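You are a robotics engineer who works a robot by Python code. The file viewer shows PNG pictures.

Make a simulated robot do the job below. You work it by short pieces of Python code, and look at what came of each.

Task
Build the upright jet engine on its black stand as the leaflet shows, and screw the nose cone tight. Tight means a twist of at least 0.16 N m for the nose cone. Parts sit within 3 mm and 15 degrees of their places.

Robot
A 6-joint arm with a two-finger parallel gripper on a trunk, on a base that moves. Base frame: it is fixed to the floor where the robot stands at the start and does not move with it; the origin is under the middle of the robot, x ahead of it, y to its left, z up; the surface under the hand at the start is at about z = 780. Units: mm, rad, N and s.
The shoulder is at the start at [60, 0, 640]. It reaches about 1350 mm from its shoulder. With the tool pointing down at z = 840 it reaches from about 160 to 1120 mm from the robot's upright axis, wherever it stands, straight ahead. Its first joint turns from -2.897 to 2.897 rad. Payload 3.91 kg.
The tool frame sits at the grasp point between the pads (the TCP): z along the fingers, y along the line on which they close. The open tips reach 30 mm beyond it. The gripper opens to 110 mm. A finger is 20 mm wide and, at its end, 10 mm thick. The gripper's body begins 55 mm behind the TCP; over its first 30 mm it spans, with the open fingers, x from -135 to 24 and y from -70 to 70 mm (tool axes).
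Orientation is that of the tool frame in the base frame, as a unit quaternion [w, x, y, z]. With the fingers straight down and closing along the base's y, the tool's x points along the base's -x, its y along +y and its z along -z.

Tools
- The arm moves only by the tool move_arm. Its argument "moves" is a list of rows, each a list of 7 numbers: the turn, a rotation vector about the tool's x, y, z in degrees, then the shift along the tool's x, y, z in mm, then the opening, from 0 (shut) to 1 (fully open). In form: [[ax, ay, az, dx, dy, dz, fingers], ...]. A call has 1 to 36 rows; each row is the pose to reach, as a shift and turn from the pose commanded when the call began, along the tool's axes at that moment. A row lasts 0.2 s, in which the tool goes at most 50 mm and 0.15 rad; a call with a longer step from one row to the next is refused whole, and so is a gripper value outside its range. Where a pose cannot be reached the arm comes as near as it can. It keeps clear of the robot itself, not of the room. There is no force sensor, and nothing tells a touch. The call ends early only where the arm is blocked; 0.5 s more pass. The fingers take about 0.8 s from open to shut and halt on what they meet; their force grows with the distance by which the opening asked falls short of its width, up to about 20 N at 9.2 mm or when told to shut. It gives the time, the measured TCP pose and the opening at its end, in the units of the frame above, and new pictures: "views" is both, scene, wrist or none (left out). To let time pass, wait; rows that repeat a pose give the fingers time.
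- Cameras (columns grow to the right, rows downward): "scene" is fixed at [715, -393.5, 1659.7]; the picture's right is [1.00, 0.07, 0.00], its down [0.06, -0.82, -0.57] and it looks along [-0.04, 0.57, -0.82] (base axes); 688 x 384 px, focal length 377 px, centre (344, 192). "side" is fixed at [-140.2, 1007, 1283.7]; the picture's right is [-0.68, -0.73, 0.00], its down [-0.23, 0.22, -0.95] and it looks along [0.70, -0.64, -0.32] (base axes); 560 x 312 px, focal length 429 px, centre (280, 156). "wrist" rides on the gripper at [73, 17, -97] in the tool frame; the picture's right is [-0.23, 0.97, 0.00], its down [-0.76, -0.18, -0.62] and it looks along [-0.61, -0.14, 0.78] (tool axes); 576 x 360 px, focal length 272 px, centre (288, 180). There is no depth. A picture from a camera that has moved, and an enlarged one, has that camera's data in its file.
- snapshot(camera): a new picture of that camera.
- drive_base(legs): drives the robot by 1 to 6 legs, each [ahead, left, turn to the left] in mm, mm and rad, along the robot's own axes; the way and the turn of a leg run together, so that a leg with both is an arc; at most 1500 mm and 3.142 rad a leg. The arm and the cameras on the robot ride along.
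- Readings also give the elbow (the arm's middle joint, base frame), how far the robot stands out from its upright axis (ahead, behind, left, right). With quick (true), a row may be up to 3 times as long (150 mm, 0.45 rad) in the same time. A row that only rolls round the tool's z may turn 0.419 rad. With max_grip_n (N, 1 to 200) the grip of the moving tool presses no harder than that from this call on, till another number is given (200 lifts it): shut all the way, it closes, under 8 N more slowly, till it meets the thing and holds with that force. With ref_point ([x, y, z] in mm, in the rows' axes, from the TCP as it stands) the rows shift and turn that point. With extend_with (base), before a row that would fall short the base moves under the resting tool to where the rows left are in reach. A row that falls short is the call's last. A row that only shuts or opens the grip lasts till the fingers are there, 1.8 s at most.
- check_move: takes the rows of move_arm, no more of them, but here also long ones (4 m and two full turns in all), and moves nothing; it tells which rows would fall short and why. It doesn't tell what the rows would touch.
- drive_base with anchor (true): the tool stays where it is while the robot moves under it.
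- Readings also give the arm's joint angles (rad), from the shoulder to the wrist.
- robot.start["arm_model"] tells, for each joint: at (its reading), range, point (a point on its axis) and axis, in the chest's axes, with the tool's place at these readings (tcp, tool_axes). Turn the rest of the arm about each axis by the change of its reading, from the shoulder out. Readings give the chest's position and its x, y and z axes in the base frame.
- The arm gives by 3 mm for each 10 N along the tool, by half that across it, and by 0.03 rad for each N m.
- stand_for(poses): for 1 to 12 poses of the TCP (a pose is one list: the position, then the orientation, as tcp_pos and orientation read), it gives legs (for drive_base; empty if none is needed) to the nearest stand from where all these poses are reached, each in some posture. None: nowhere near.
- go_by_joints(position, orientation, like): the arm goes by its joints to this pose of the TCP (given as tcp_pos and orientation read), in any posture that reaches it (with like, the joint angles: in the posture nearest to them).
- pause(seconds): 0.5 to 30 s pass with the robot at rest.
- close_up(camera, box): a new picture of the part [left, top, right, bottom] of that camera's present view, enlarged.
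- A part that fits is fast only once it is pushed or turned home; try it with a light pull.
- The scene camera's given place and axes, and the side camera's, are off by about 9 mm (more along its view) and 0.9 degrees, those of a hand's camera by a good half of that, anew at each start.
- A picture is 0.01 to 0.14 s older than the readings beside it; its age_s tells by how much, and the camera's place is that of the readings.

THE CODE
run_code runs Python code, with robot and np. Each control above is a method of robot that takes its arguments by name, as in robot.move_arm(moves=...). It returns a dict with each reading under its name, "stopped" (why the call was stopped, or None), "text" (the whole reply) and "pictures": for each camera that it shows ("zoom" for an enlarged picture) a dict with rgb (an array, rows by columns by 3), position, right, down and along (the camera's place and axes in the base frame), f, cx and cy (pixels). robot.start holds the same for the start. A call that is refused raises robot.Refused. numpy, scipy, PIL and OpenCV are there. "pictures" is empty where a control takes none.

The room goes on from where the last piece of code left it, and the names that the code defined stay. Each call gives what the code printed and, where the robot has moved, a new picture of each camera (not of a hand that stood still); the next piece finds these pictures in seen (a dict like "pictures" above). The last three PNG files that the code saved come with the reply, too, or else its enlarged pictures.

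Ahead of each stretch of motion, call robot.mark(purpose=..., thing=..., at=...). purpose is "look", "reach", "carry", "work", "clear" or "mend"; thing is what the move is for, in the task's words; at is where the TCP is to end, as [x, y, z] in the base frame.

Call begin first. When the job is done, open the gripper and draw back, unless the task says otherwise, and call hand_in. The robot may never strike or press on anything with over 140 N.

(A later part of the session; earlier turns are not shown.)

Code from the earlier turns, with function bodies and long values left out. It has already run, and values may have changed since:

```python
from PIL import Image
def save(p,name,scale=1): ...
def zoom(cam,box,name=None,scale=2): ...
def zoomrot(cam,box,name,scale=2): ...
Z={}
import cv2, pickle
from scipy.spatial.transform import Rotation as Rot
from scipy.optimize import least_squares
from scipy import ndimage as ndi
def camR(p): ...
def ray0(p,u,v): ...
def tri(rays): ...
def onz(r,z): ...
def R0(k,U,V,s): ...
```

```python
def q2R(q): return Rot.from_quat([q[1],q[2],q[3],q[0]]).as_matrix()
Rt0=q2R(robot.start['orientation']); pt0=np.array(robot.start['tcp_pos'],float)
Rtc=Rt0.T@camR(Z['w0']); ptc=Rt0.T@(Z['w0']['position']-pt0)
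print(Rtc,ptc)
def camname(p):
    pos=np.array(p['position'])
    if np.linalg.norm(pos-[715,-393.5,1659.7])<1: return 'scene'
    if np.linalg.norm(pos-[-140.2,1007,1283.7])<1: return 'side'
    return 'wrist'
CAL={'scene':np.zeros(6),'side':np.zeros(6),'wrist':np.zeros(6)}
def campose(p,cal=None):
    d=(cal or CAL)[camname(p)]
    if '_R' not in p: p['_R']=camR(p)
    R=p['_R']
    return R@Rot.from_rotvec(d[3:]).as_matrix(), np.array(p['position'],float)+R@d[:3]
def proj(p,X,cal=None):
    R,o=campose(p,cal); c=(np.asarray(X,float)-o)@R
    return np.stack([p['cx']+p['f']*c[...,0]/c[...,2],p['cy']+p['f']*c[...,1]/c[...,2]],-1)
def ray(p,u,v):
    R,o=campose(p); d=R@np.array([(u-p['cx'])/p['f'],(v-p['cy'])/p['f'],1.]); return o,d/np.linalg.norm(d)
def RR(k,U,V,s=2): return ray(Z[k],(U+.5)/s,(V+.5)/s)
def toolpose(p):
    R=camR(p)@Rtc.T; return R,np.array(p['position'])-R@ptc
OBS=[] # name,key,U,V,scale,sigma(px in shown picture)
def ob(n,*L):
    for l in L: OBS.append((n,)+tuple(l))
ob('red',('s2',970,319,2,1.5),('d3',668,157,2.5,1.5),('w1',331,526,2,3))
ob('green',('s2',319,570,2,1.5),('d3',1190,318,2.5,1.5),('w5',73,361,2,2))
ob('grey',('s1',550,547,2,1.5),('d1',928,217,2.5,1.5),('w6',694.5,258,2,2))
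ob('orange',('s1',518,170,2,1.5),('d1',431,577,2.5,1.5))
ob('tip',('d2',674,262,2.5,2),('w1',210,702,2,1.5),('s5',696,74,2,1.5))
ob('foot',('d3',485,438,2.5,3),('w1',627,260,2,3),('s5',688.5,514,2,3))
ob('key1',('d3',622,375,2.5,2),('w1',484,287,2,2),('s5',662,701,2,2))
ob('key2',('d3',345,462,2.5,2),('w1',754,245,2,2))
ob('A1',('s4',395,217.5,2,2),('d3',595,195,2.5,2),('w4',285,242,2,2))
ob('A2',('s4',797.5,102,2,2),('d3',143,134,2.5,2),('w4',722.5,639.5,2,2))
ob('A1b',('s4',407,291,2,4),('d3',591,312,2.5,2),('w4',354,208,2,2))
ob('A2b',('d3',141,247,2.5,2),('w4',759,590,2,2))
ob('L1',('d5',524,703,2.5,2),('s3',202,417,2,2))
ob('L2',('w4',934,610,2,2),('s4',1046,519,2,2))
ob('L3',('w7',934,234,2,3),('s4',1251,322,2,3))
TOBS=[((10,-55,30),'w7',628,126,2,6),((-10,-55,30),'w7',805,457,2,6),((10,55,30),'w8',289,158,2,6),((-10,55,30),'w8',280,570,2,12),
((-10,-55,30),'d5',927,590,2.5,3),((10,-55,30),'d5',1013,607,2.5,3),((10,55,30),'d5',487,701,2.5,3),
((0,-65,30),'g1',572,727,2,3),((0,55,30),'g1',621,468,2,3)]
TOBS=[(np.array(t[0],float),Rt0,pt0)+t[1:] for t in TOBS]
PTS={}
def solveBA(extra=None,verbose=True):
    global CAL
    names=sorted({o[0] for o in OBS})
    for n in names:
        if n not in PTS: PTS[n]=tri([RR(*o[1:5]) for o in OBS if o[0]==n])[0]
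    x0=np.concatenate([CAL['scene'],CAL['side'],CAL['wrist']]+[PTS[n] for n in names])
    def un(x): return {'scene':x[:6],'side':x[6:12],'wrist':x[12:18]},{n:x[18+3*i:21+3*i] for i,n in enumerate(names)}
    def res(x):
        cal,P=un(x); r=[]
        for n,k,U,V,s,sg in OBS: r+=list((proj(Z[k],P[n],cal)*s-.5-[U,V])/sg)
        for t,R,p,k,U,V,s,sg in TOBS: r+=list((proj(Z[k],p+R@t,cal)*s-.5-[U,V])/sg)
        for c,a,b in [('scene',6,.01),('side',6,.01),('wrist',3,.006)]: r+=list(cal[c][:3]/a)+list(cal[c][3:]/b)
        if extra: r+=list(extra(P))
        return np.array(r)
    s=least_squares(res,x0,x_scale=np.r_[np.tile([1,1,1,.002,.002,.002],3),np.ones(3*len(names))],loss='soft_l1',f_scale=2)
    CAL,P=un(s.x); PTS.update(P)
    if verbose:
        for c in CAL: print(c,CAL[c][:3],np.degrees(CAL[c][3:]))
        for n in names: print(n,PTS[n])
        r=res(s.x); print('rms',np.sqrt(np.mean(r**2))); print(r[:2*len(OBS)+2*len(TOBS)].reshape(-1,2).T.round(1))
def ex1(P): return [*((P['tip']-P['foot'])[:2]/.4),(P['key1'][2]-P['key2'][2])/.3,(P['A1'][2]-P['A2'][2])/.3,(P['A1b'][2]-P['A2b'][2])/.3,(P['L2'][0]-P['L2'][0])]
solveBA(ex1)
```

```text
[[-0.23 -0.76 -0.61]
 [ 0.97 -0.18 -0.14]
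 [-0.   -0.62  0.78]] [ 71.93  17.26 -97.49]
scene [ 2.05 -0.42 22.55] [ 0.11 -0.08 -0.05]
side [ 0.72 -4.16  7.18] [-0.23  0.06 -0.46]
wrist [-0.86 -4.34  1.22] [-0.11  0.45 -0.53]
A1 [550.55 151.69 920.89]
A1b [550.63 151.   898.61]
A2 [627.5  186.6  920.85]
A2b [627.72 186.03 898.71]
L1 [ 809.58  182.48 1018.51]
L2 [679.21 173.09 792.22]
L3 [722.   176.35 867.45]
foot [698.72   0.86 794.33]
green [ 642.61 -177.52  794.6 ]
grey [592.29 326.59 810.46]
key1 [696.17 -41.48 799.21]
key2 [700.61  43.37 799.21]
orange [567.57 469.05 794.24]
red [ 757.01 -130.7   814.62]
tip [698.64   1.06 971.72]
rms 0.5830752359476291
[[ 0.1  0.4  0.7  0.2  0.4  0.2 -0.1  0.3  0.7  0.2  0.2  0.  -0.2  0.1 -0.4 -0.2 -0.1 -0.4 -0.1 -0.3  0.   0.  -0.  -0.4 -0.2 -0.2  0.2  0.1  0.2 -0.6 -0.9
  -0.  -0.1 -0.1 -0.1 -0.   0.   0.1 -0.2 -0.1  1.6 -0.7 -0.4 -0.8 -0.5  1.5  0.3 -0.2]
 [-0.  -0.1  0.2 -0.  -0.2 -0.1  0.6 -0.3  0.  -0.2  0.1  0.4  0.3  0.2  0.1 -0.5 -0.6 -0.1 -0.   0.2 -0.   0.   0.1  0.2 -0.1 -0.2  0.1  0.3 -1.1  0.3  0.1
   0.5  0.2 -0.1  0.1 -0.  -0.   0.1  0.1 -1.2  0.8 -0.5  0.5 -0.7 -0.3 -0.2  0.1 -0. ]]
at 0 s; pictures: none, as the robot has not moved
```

```python
print({a:b for a,b in robot.start['pictures']['wrist'].items() if a!='rgb'})
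def shape_pts(c,r,kind='circ',ang=0,n=120,arc=None):
    # returns points, outward normals
    if kind=='circ':
        t=np.radians(np.linspace(*(arc or (0,360)),n,endpoint=False)); N=np.c_[np.cos(t),np.sin(t),0*t]; return np.array(c)+r*N,N
    P=[];N=[]
    for i in range(6):  # r = half across flats, ang = direction of a flat's normal (deg)
        a=np.radians(ang+60*i); nn=np.array([np.cos(a),np.sin(a),0]); tt=np.array([-nn[1],nn[0],0])
        for s in np.linspace(-.72,.72,n//6): P.append(np.array(c)+r*nn+s*r*np.tan(np.pi/6)*tt); N.append(nn)
    return np.array(P),np.array(N)
def edges(p,P,N,w=4,sig=.8,pol=0):
    if '_f' not in p: p['_f']=p['rgb'].astype(float)
    uv=proj(p,P); T=np.cross([0,0,1],N); t=proj(p,P+.01*T)-uv; t/=np.linalg.norm(t,axis=1)[:,None]
    n=np.c_[t[:,1],-t[:,0]]; sg=np.sign(np.sum(n*(proj(p,P+.01*N)-uv),1)); n*=sg[:,None]
    s=np.arange(-w,w+.01,.125); prof=0
    for k in (-1,0,1):
        q=uv[:,None]+s[None,:,None]*n[:,None]+k*t[:,None]*.7
        prof=prof+np.stack([ndi.map_coordinates(p['_f'][...,c],[q[...,1]-.5,q[...,0]-.5],order=1,mode='nearest') for c in range(3)],-1)/3
    g=ndi.gaussian_filter1d(prof,sig*8,axis=1,order=1,mode='nearest')*8
    m=np.linalg.norm(g,axis=2) if pol==0 else pol*g.sum(2)/1.7
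    i=m.argmax(1); H,W=p['rgb'].shape[:2]
    ok=(i>1)&(i<len(s)-2)&(m.max(1)>3)&(uv[:,0]>3)&(uv[:,0]<W-3)&(uv[:,1]>3)&(uv[:,1]<H-3)
    return uv+s[i][:,None]*n,n,ok
def fit(keys,c,r,kind='circ',ang=0,free='xyr',w=(6,3,2),arc=None,pol=0,n=120,verbose=True,name=''):
    v=dict(x=c[0],y=c[1],z=c[2],r=r,a=ang)
    def mk(v): return shape_pts([v['x'],v['y'],v['z']],v['r'],kind,v['a'],n,arc)
    for ww in w:
        P,N=mk(v); E=[edges(Z[k],P,N,ww,pol=pol) for k in keys]
        def res(x):
            P,N=mk({**v,**dict(zip(free,x))})
            return np.concatenate([np.sum((proj(Z[k],P)-e)*nn,1)[ok] for k,(e,nn,ok) in zip(keys,E)])
        s=least_squares(res,[v[f] for f in free],loss='cauchy',f_scale=.4); v.update(zip(free,s.x))
    rr=res(s.x); v={k:float(x) for k,x in v.items()}
    if verbose: print(name,kind,{k:round(x,2) for k,x in v.items()},'inl',int((abs(rr)<.7).sum()),'/',len(rr),'med',np.median(abs(rr)).round(2))
    v['kind']=kind; v['E']=dict(zip(keys,E)); v['c']=np.array([v['x'],v['y'],v['z']]); return v
def overlay(k,shapes=(),pts=(),name='a.png',s=2,crop=None):
    p=Z[k] if isinstance(k,str) else k
    im=cv2.resize(p['rgb'],None,fx=s,fy=s,interpolation=cv2.INTER_CUBIC)
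    for v in shapes:
        P=shape_pts([v['x'],v['y'],v['z']],v['r'],v.get('kind','circ'),v.get('a',0),60)[0] if isinstance(v,dict) else v
        for u in proj(p,P)*s-.5: cv2.circle(im,(int(round(u[0]*8)),int(round(u[1]*8))),8,(255,255,0) if not isinstance(v,dict) else (0,255,255),-1,cv2.LINE_AA,3)
    for X in pts:
        u=proj(p,X)*s-.5; cv2.drawMarker(im,(int(round(u[0])),int(round(u[1]))),(255,0,0),cv2.MARKER_CROSS,12,1)
    if crop: im=im[crop[1]:crop[3],crop[0]:crop[2]]
    Image.fromarray(im).save(name)
def hexfit(keys,c,name='',r=6.5,free='xyra'):
    best=None
    for a in range(0,60,10):
        try: v=fit(keys,c,r,'hex',a,free,w=(3,2,1.5),verbose=False,pol=1)
        except Exception: continue
        P,N=shape_pts(v['c'],v['r'],'hex',v['a']); sc=0
        for k in keys:
            e,nn,ok=edges(Z[k],P,N,2,pol=1); sc+=(ok&(abs(np.sum((proj(Z[k],P)-e)*nn,1))<.4)).sum()
        if best is None or sc>best[0]: best=(sc,v)
    v=best[1]; v['a']%=60; print(name,'hex',best[0],{k:round(v[k],2) for k in 'xyzra'}); return v
F={}
F['grey']=fit(['s1','d1','w6'],PTS['grey'],25,free='xyzr',name='grey')
F['greyh']=fit(['s1','d1','w6'],PTS['grey'],6.3,free='xyzr',name='greyh',w=(3,2))
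F['orange']=fit(['s1','d1'],PTS['orange'],12,free='xyzr',name='orange hub',w=(3,2))
F['orangeh']=hexfit(['s1','d1'],F['orange']['c'],'orange',r=5.3)
F['green']=fit(['s2','d3','w5'],PTS['green'],12,free='xyzr',name='green hub',w=(3,2))
F['greenh']=hexfit(['s2','w5'],F['green']['c'],'green',r=5.3)
F['red']=fit(['s2','d3'],PTS['red'],20,free='xyzr',name='red top')
F['redh']=fit(['s2','d3'],PTS['red'],6.3,free='xyzr',name='red hole',w=(3,2))
F['stand']=fit(['s5','d3','w1','s9'],PTS['foot'],70,free='xyzr',name='stand',w=(8,4,2))
F['gro']=fit(['s5','d3','w1'],F['stand']['c'],45.5,free='xyzr',name='groove out',pol=1)
F['gri']=fit(['s5','d3','w1'],F['stand']['c'],41,free='xyzr',name='groove in',pol=-1)
F['tip']=fit(['s5','w1'],PTS['tip'],3,free='xyzr',name='tip',w=(2,2))
overlay('s1',[F[k] for k in ['grey','greyh','orange','orangeh']],name='a.png')
overlay('s5',[F[k] for k in ['stand','gro','gri','tip']],name='b.png')
overlay('s2',[F[k] for k in ['green','greenh','red','redh']],name='c.png')
```

```text
{'position': array([ 524.4,  345.2, 1210.6]), 'right': array([ 0.23,  0.97, -0.  ]), 'down': array([ 0.76, -0.18,  0.62]), 'along': array([ 0.61, -0.14, -0.78]), 'f': 272.5, 'cx': 288.0, 'cy': 180.0, 'age_s': 0.029}
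grey circ {'x': 592.25, 'y': 326.43, 'z': 810.56, 'r': 24.84, 'a': 0.0} inl 327 / 359 med 0.25
greyh circ {'x': 592.25, 'y': 326.4, 'z': 810.69, 'r': 6.09, 'a': 0.0} inl 308 / 360 med 0.24
orange hub circ {'x': 567.49, 'y': 469.1, 'z': 794.44, 'r': 12.0, 'a': 0.0} inl 223 / 240 med 0.13
orange hex 234 {'x': 567.47, 'y': 469.13, 'z': 794.44, 'r': 5.12, 'a': 51.22}
green hub circ {'x': 642.47, 'y': -177.44, 'z': 794.68, 'r': 11.96, 'a': 0.0} inl 324 / 328 med 0.13
green hex 238 {'x': 642.48, 'y': -177.47, 'z': 794.68, 'r': 5.23, 'a': 46.38}
red top circ {'x': 756.94, 'y': -130.76, 'z': 814.4, 'r': 19.94, 'a': 0.0} inl 216 / 230 med 0.13
red hole circ {'x': 756.92, 'y': -130.79, 'z': 814.56, 'r': 6.1, 'a': 0.0} inl 234 / 240 med 0.13
stand circ {'x': 698.64, 'y': 0.77, 'z': 794.54, 'r': 67.7, 'a': 0.0} inl 391 / 434 med 0.14
groove out circ {'x': 698.64, 'y': 0.77, 'z': 794.59, 'r': 44.51, 'a': 0.0} inl 324 / 334 med 0.13
groove in circ {'x': 698.5, 'y': 0.19, 'z': 793.96, 'r': 39.73, 'a': 0.0} inl 210 / 325 med 0.49
tip circ {'x': 698.64, 'y': 0.99, 'z': 971.93, 'r': 2.95, 'a': 0.0} inl 233 / 240 med 0.1
at 0 s; pictures: a.png, b.png, c.png
```

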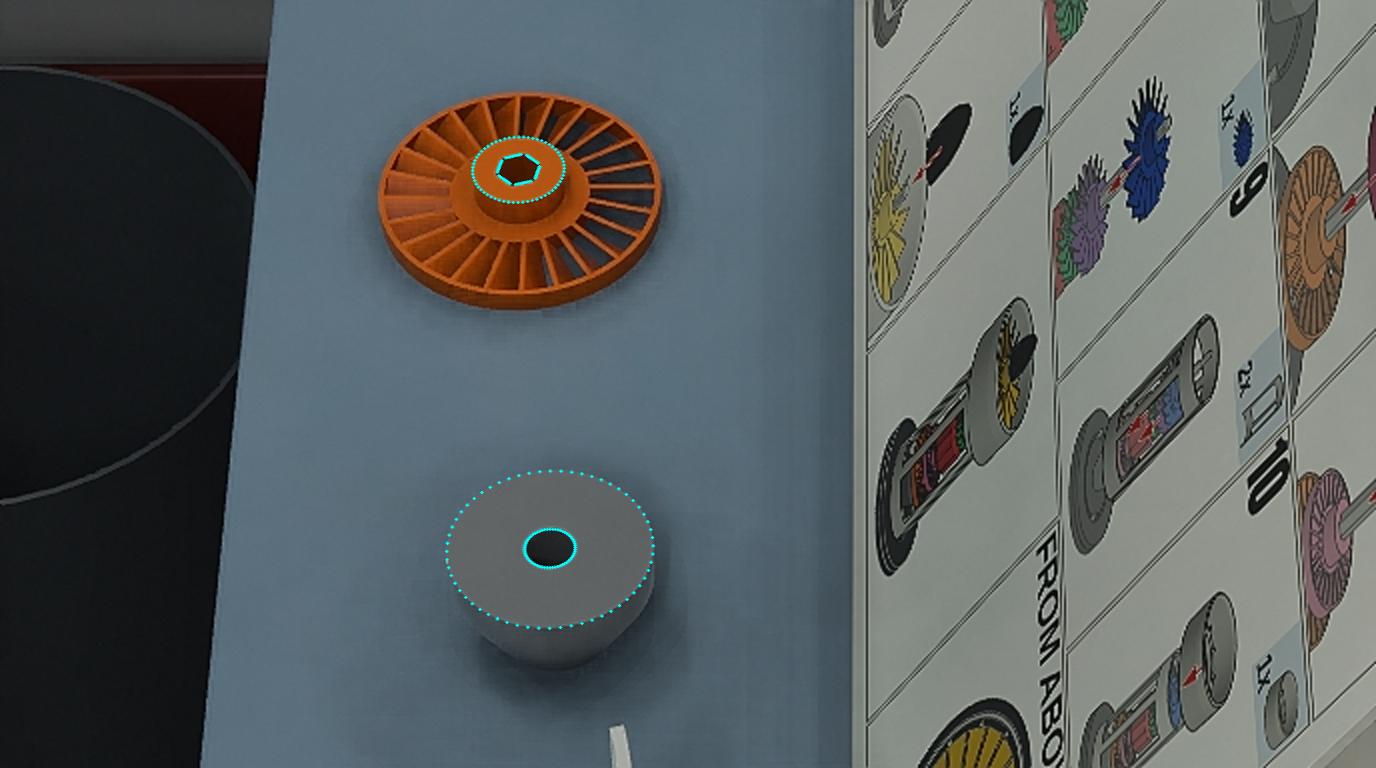

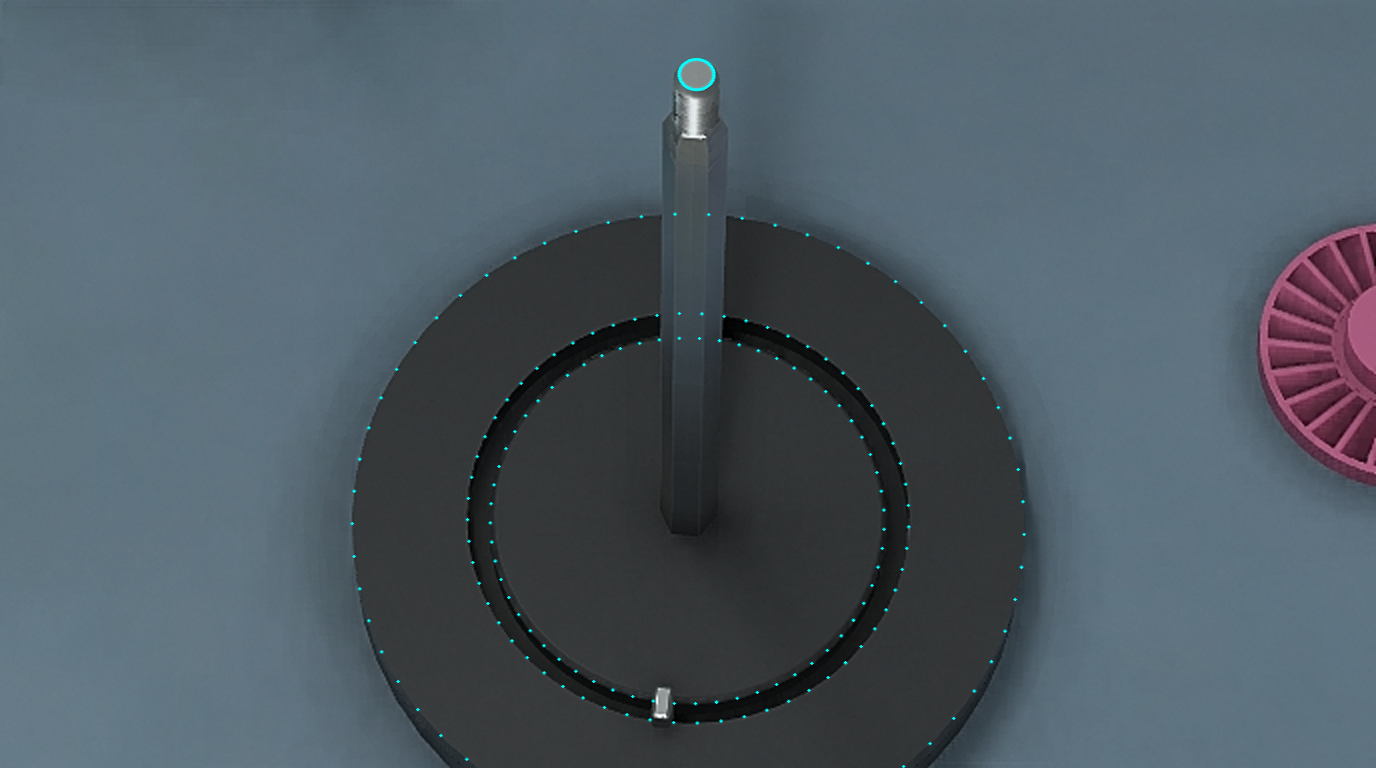

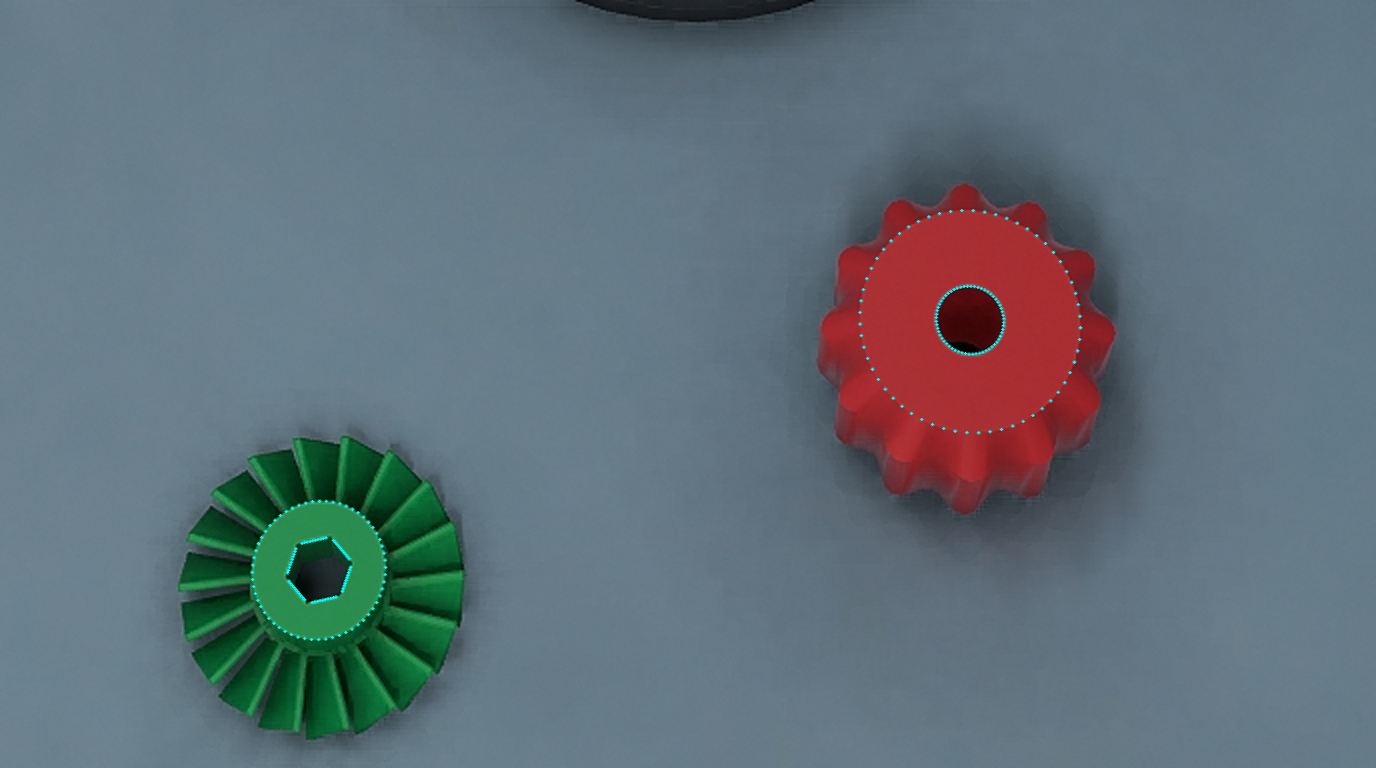

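```python
def uvz(k,U,V,z,s=2): return onz(RR(k,U,V,s),z)
print('table from casing feet', tri([RR('w4',620,74),RR('d4',0,0,2.5)])[0] if 0 else '')
# casing feet lie under the top corners
for n,(U,V) in [('A1',(620.5,74.5)),('A2',(909,385.5))]:
    o,d=RR('w4',U,V); t=np.dot(PTS[n][:2]-o[:2],d[:2])/np.dot(d[:2],d[:2]); print(n,o+t*d)
F['orim']=fit(['s1','d1'],F['orange']['c']-[0,0,10],37,free='xyzr',name='orange rim top',w=(3,2))
F['obot']=fit(['d1'],F['orange']['c']-[0,0,18],F['orim']['r'],free='z',name='orange rim bottom',arc=(80,190),w=(4,2))
F['sbot']=fit(['d3'],F['stand']['c']-[0,0,16],F['stand']['r'],free='z',name='stand bottom',arc=(80,190),w=(6,2))
F['gcyl']=fit(['d1'],F['grey']['c']-[0,0,10],F['grey']['r'],free='z',name='grey cyl',arc=(80,190),w=(4,2))
save(Z['s6'],'a.png',2);save(Z['s7'],'b.png',2);save(Z['s8'],'c.png',2)
```

```text
table from casing feet 
A1 [550.28 151.65 781.44]
A2 [626.96 186.24 781.56]
orange rim top circ {'x': 567.72, 'y': 469.0, 'z': 785.72, 'r': 36.57, 'a': 0.0} inl 160 / 240 med 0.39
orange rim bottom circ {'x': 567.49, 'y': 469.1, 'z': 777.11, 'r': 36.57, 'a': 0.0} inl 78 / 120 med 0.58
stand bottom circ {'x': 698.64, 'y': 0.77, 'z': 781.1, 'r': 67.7, 'a': 0.0} inl 104 / 108 med 0.13
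grey cyl circ {'x': 592.25, 'y': 326.43, 'z': 797.89, 'r': 24.84, 'a': 0.0} inl 16 / 16 med 0.28
at 0 s; pictures: a.png, b.png, c.png
```

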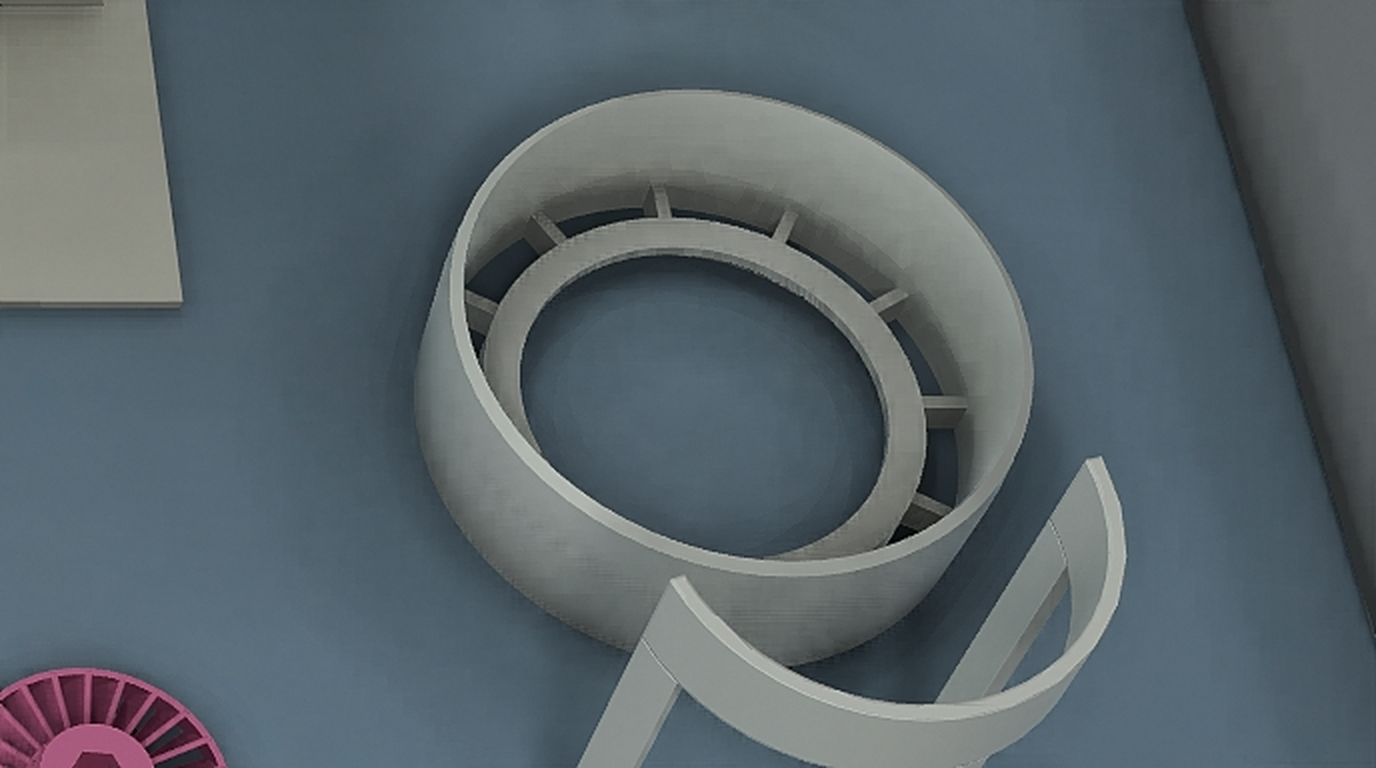

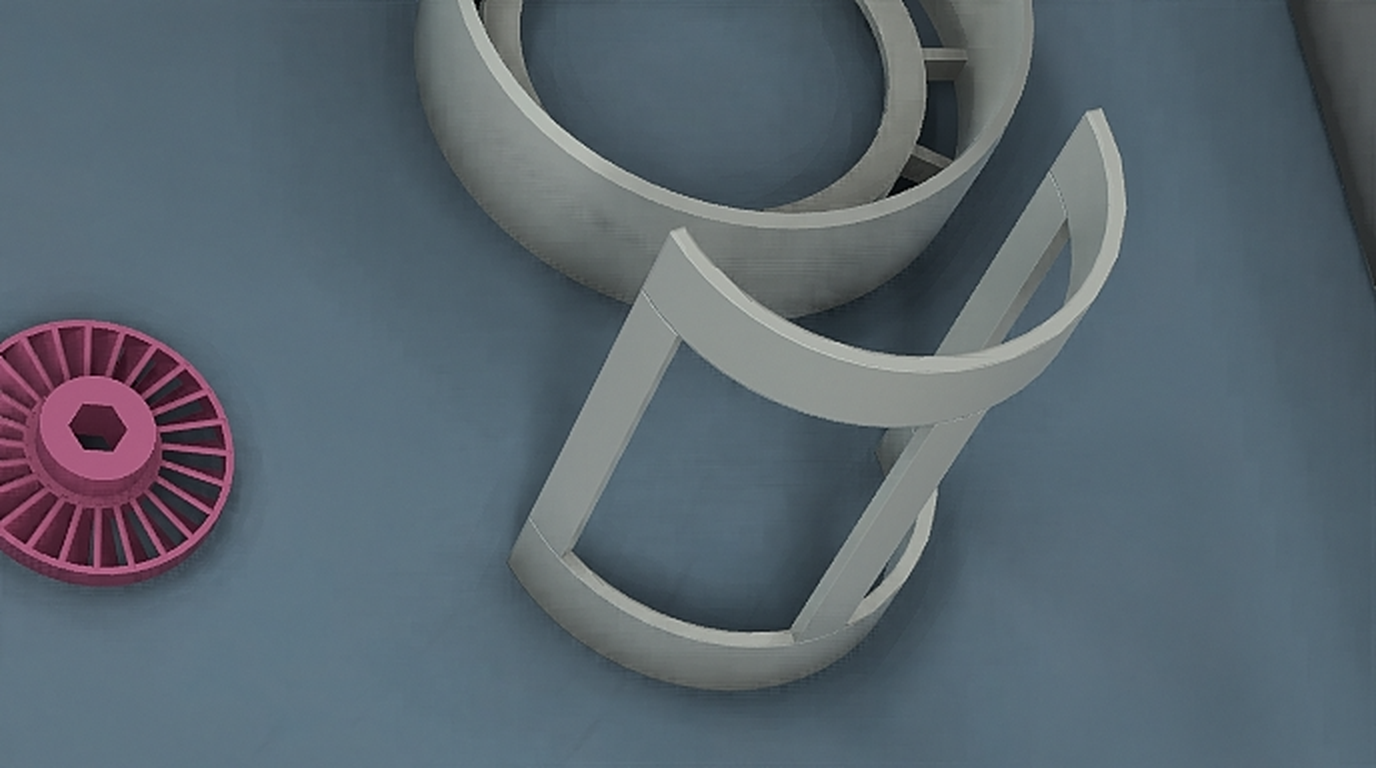

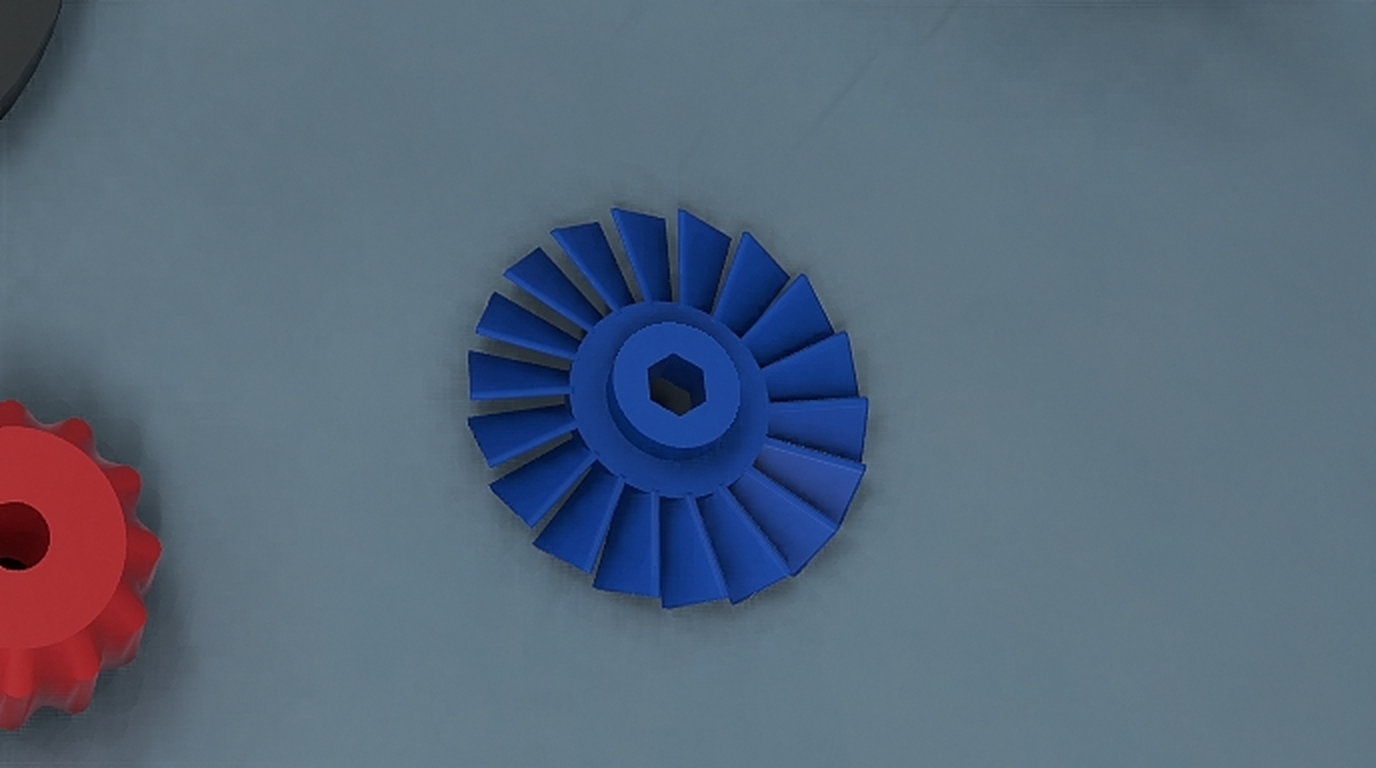

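```python
Z['d6']=zoom('side',[230,0,560,184],'a.png',2.5)
Z['s10']=zoom('scene',[0,0,344,192],'b.png',2)
Z['d7']=zoom('side',[70,60,430,312],'c.png',2.5)
print('leaflet top right',tri([RR('d5',503,552,2.5),RR('s3',326,364,2)]))
```

```text
leaflet top right (array([ 827.62,  172.51, 1044.82]), [np.float64(0.2486626278613306), np.float64(0.24866262786147392)])
at 0 s; pictures: a.png, b.png, c.png
```

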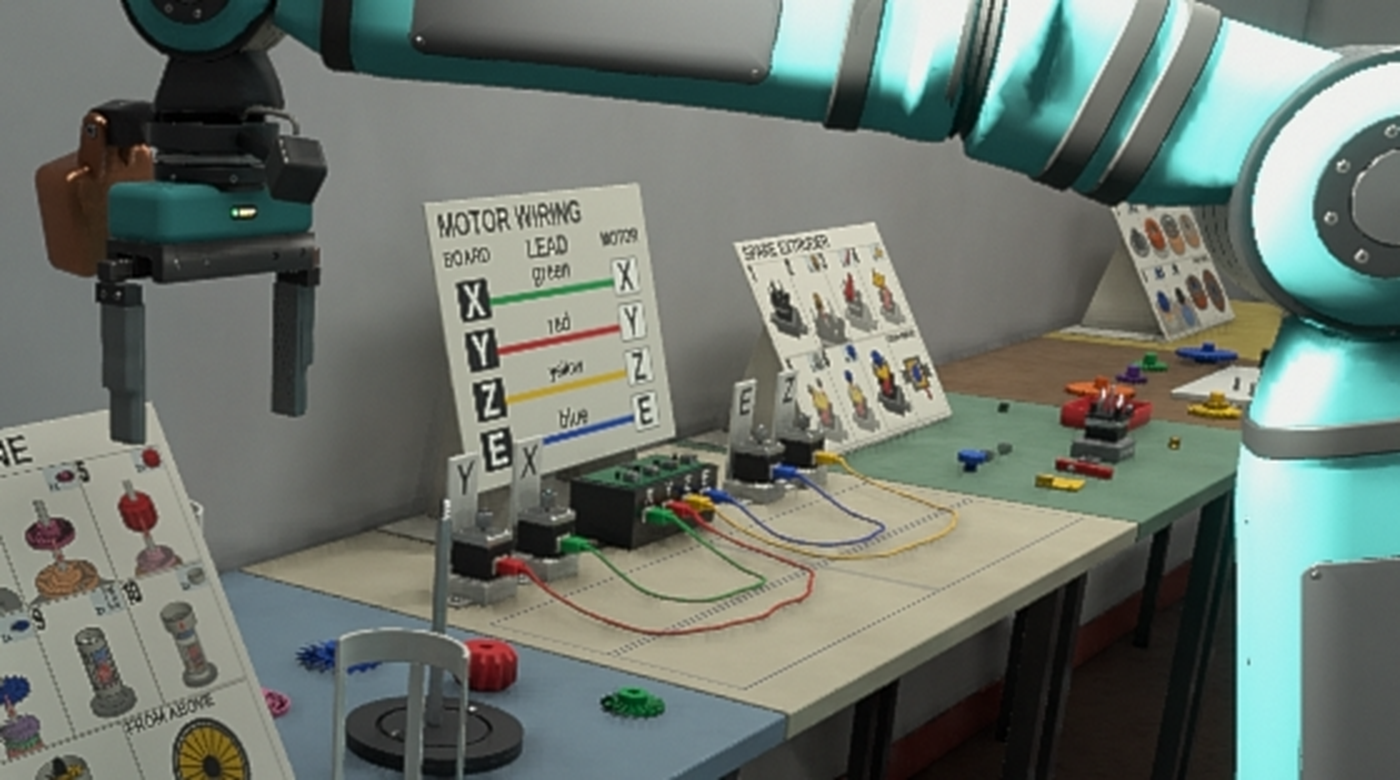

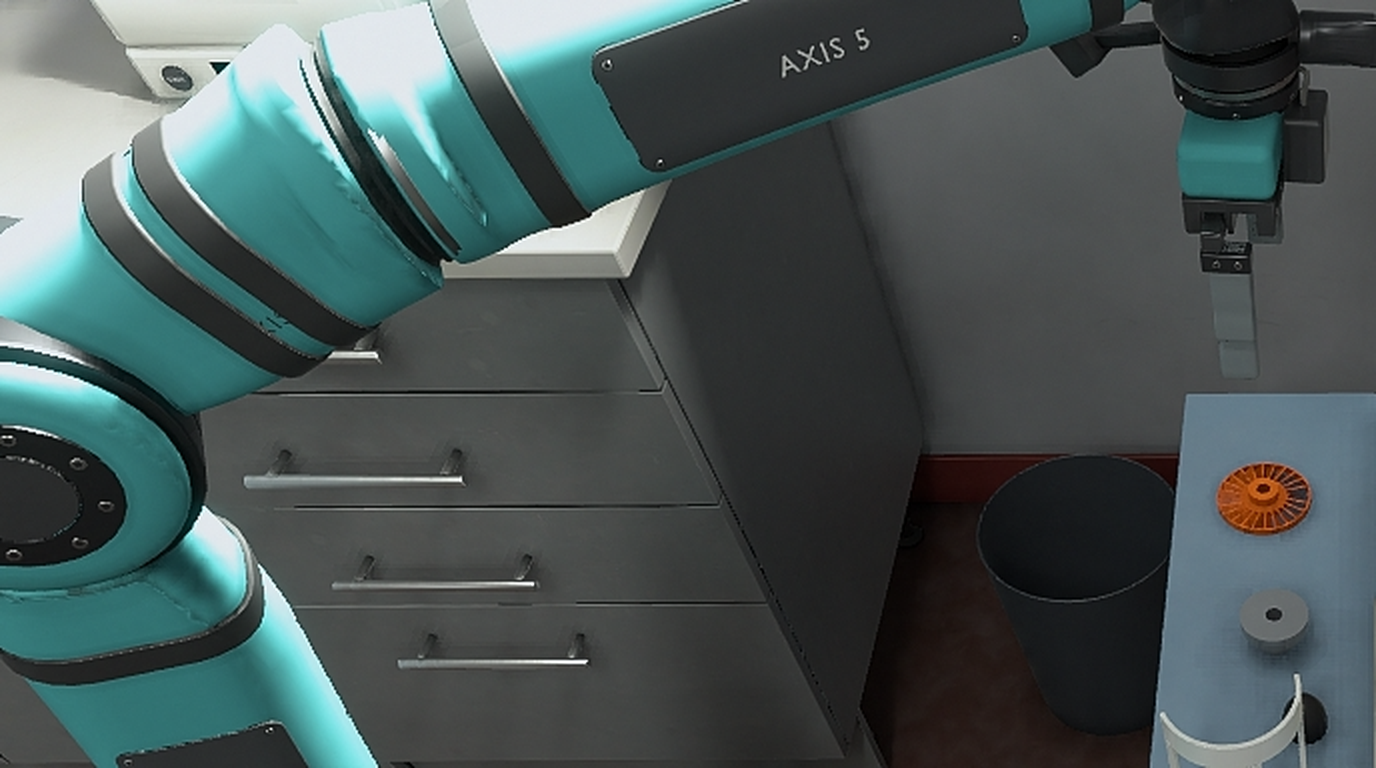

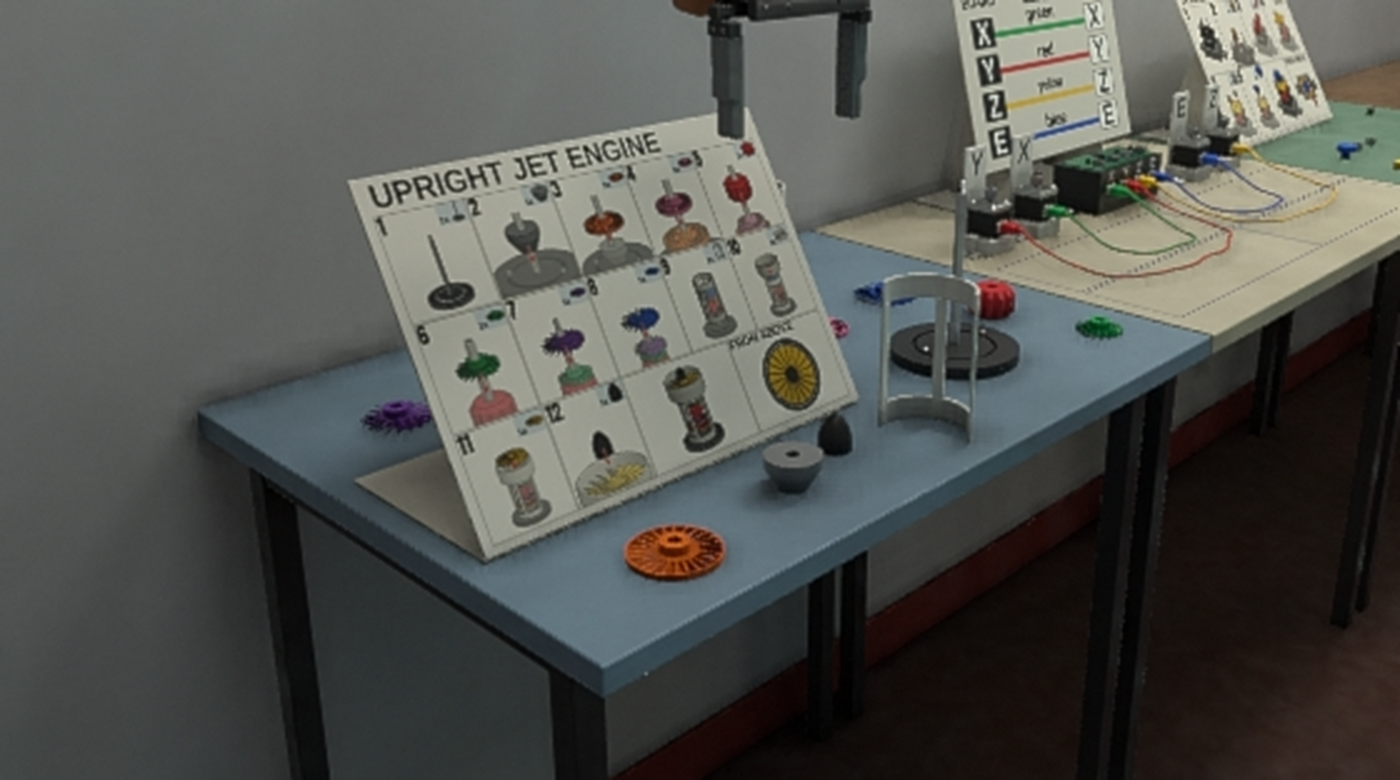

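```python
Z['s11']=zoom('scene',[230,10,530,180],'a.png',2)
Z['s12']=zoom('scene',[0,170,380,384],'b.png',2)
Z['d8']=zoom('side',[280,100,560,312],'c.png',2.5)
```

```text
at 0 s; pictures: a.png, b.png, c.png
```

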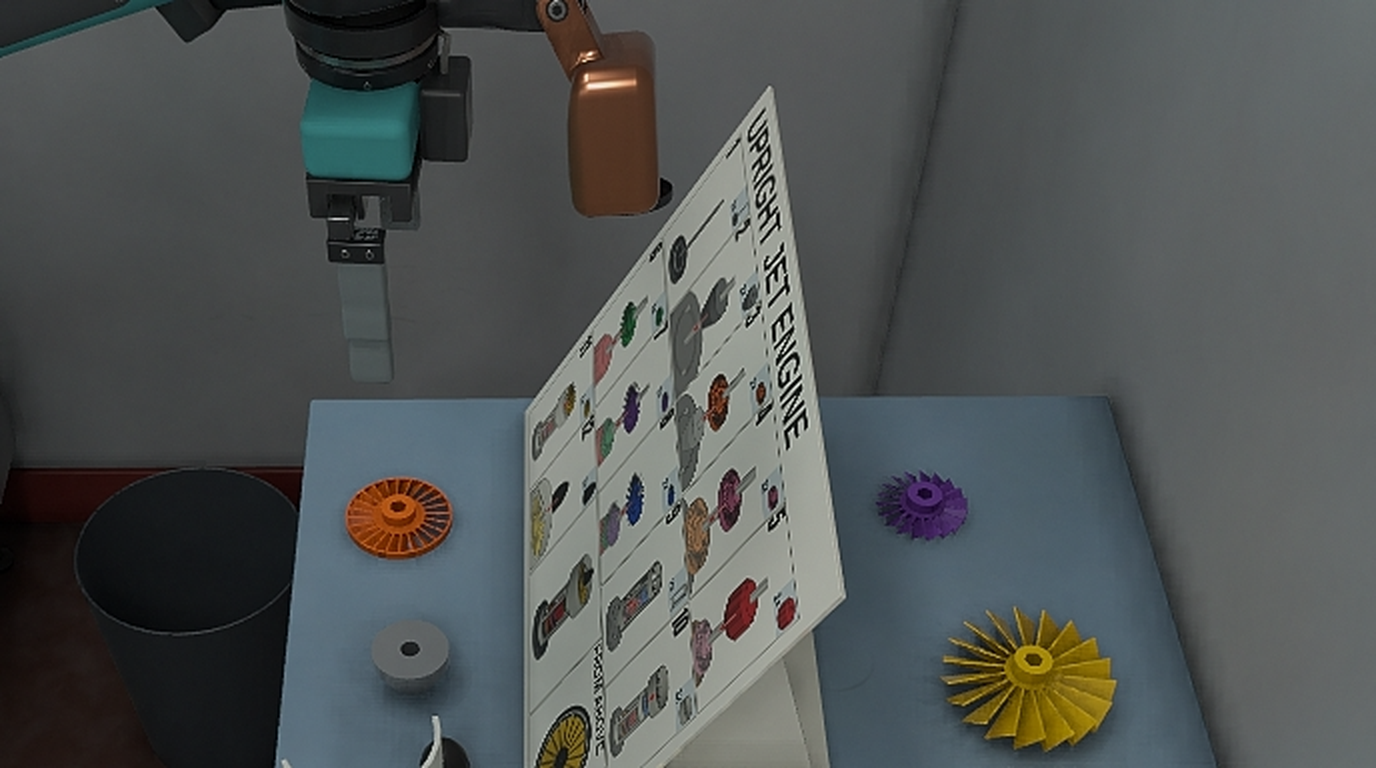

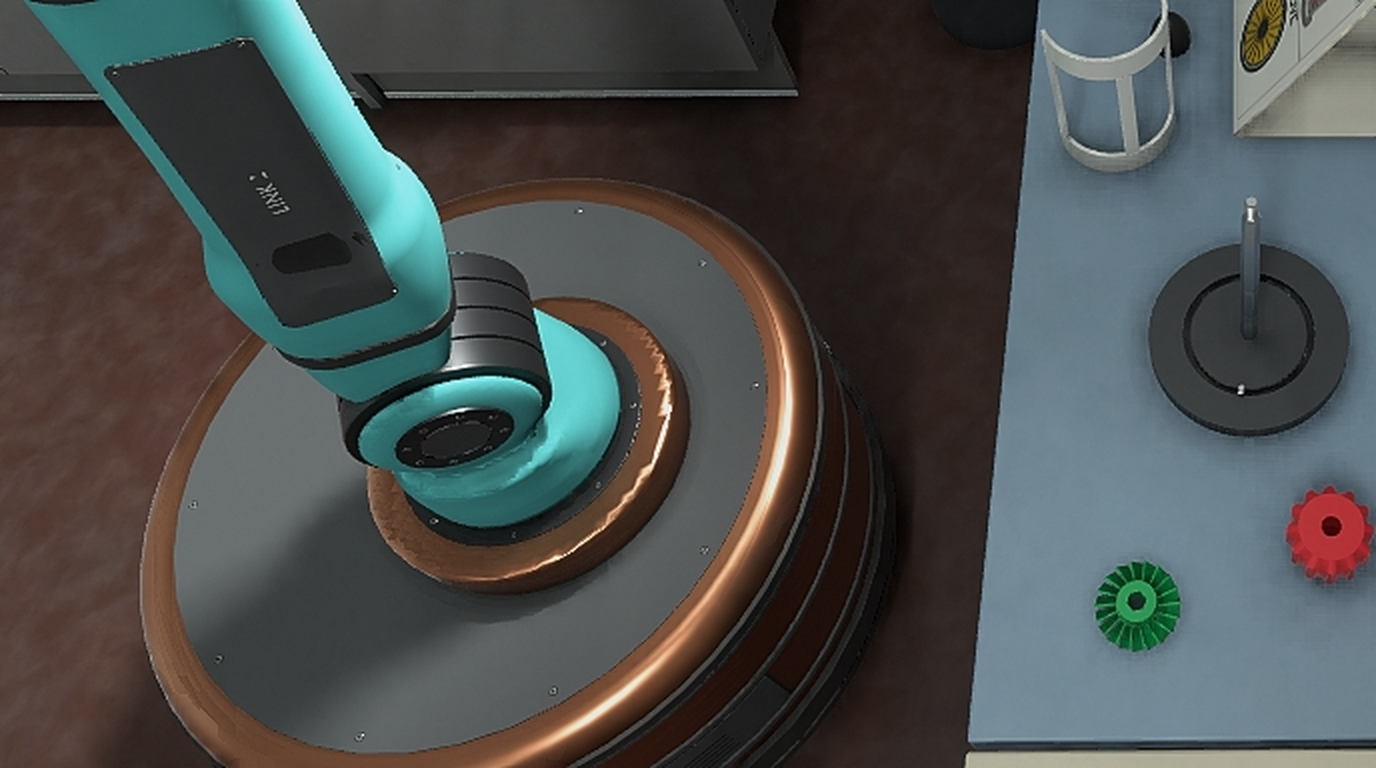

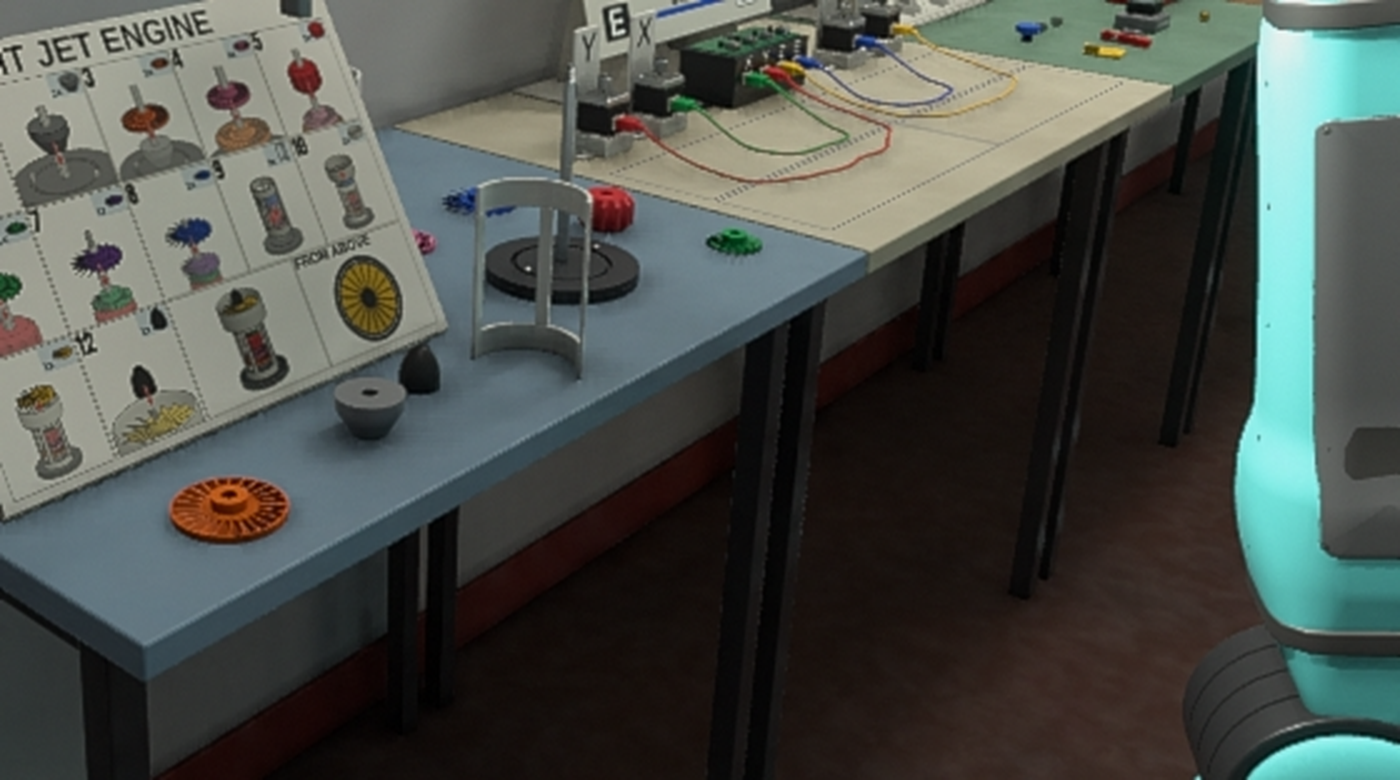

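```python
ZT=780.8
print('leaflet top left',tri([RR('d7',348,181,2.5),RR('s11',771,86,2)]))
print('leaflet bottom left',tri([RR('d7',486,558,2.5),RR('s11',526,412,2)]))
print('leaflet base rear left',uvz('d7',356,482,ZT+2,2.5),' rear right',uvz('s6',182,303,ZT+2),'front right',uvz('s4',1035,571,ZT+2))
print('table FL',tri([RR('d7',605,668,2.5),RR('s11',311,401,2)]),'BL',tri([RR('d7',198,412,2.5),RR('s11',1108,396,2)]),'FR',tri([RR('d7',1211,335,2.5),RR('s12',970,741,2)]))
print('cabinet floor corner',uvz('s12',797,97,0),uvz('s12',0,101,0),'worktop',uvz('s10',628,255,900), 'bin base',uvz('s12',990,48,0),'wall',uvz('s10',950,503,0))
print('leg',uvz('d8',1022,597,0,2.5))
print('base top rim', [uvz('s12',u,v,450) for u,v in [(820,400),(590,179),(141,570)]])
Z['s13']=zoom('scene',[360,218,474,282])
Z['d9']=zoom('side',[110,170,203,222])
def hub(name,keys,U,V,z,r=12,free='xyr'):
    c=uvz(keys[0],U,V,z); F[name]=fit(keys,c,r,free=free,name=name,w=(4,3,2)); F[name+'h']=hexfit(keys[:1],F[name]['c'],name,r=5.2)
u=proj(Z['s13'],uvz('s7',98,428,794.5))*2
hub('pink',['s13'],u[0],u[1],794.5)
hub('blue',['s8'],677,384,794.5)
hub('purple',['s3'],537,87,794.5)
hub('yellow',['s3'],826,527,802)
F['purple2']=fit(['s3','d9'],F['purple']['c'],12,free='xyzr',name='purple2',w=(4,3,2))
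overlay('s3',[F[k] for k in ['purple','purpleh','yellow','yellowh']],name='a.png')
overlay('d9',[F[k] for k in ['purple2']],name='b.png',s=2.5)
B1=uvz('s7',678,230,920.9);B2=uvz('s7',1094,110,920.9);print(B1,B2,np.linalg.norm(B1-B2),np.linalg.norm(PTS['A1']-PTS['A2']))
```

```text
leaflet top left (array([ 798.28,  590.44, 1044.8 ]), [np.float64(0.08925924972769447), np.float64(0.08925924972771833)])
leaflet bottom left (array([649.26, 580.3 , 786.2 ]), [np.float64(0.1971145287163556), np.float64(0.19711452871623622)])
leaflet base rear left [835.15 593.78 782.8 ]  rear right [867.95 176.26 782.8 ] front right [677.27 165.13 782.8 ]
table FL (array([487.47, 588.85, 778.65]), [np.float64(0.5774128796780633), np.float64(0.5774128796780449)]) BL (array([1080.45,  635.32,  777.93]), [np.float64(1.152233162918645), np.float64(1.1522331629186398)]) FR (array([ 553.44, -258.69,  780.91]), [np.float64(0.6911409651851544), np.float64(0.691140965185196)])
cabinet floor corner [ -1.08 682.88  -0.  ] [-1162.12   595.02     0.  ] worktop [ 59.85 583.37 900.  ] bin base [265.58 790.48  -0.  ] wall [ -40.23 1201.49    0.  ]
leg [  686.21 -1071.63     0.  ]
base top rim [array([302.24,  61.28, 450.  ]), array([ 10.44, 277.3 , 450.  ]), array([-240.95, -129.27,  450.  ])]
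pink circ {'x': 844.15, 'y': 51.38, 'z': 794.5, 'r': 11.97, 'a': 0.0} inl 120 / 120 med 0.12
pink hex 120 {'x': 844.14, 'y': 51.39, 'z': 794.5, 'r': 5.23, 'a': 29.31}
blue circ {'x': 881.59, 'y': -87.73, 'z': 794.5, 'r': 11.95, 'a': 0.0} inl 120 / 120 med 0.12
blue hex 120 {'x': 881.61, 'y': -87.71, 'z': 794.5, 'r': 5.24, 'a': 2.89}
purple circ {'x': 933.68, 'y': 507.05, 'z': 794.5, 'r': 11.94, 'a': 0.0} inl 120 / 120 med 0.11
purple hex 120 {'x': 933.67, 'y': 507.08, 'z': 794.5, 'r': 5.21, 'a': 49.21}
yellow circ {'x': 992.04, 'y': 352.91, 'z': 802.0, 'r': 12.13, 'a': 0.0} inl 120 / 120 med 0.12
yellow hex 120 {'x': 992.05, 'y': 352.94, 'z': 802.0, 'r': 5.28, 'a': 32.9}
purple2 circ {'x': 933.86, 'y': 507.43, 'z': 794.27, 'r': 11.95, 'a': 0.0} inl 224 / 240 med 0.26
[930.83  33.85 920.9 ] [1009.7   64.5  920.9] 84.61099026696802 84.49777317325355
at 0 s; pictures: a.png, b.png
```

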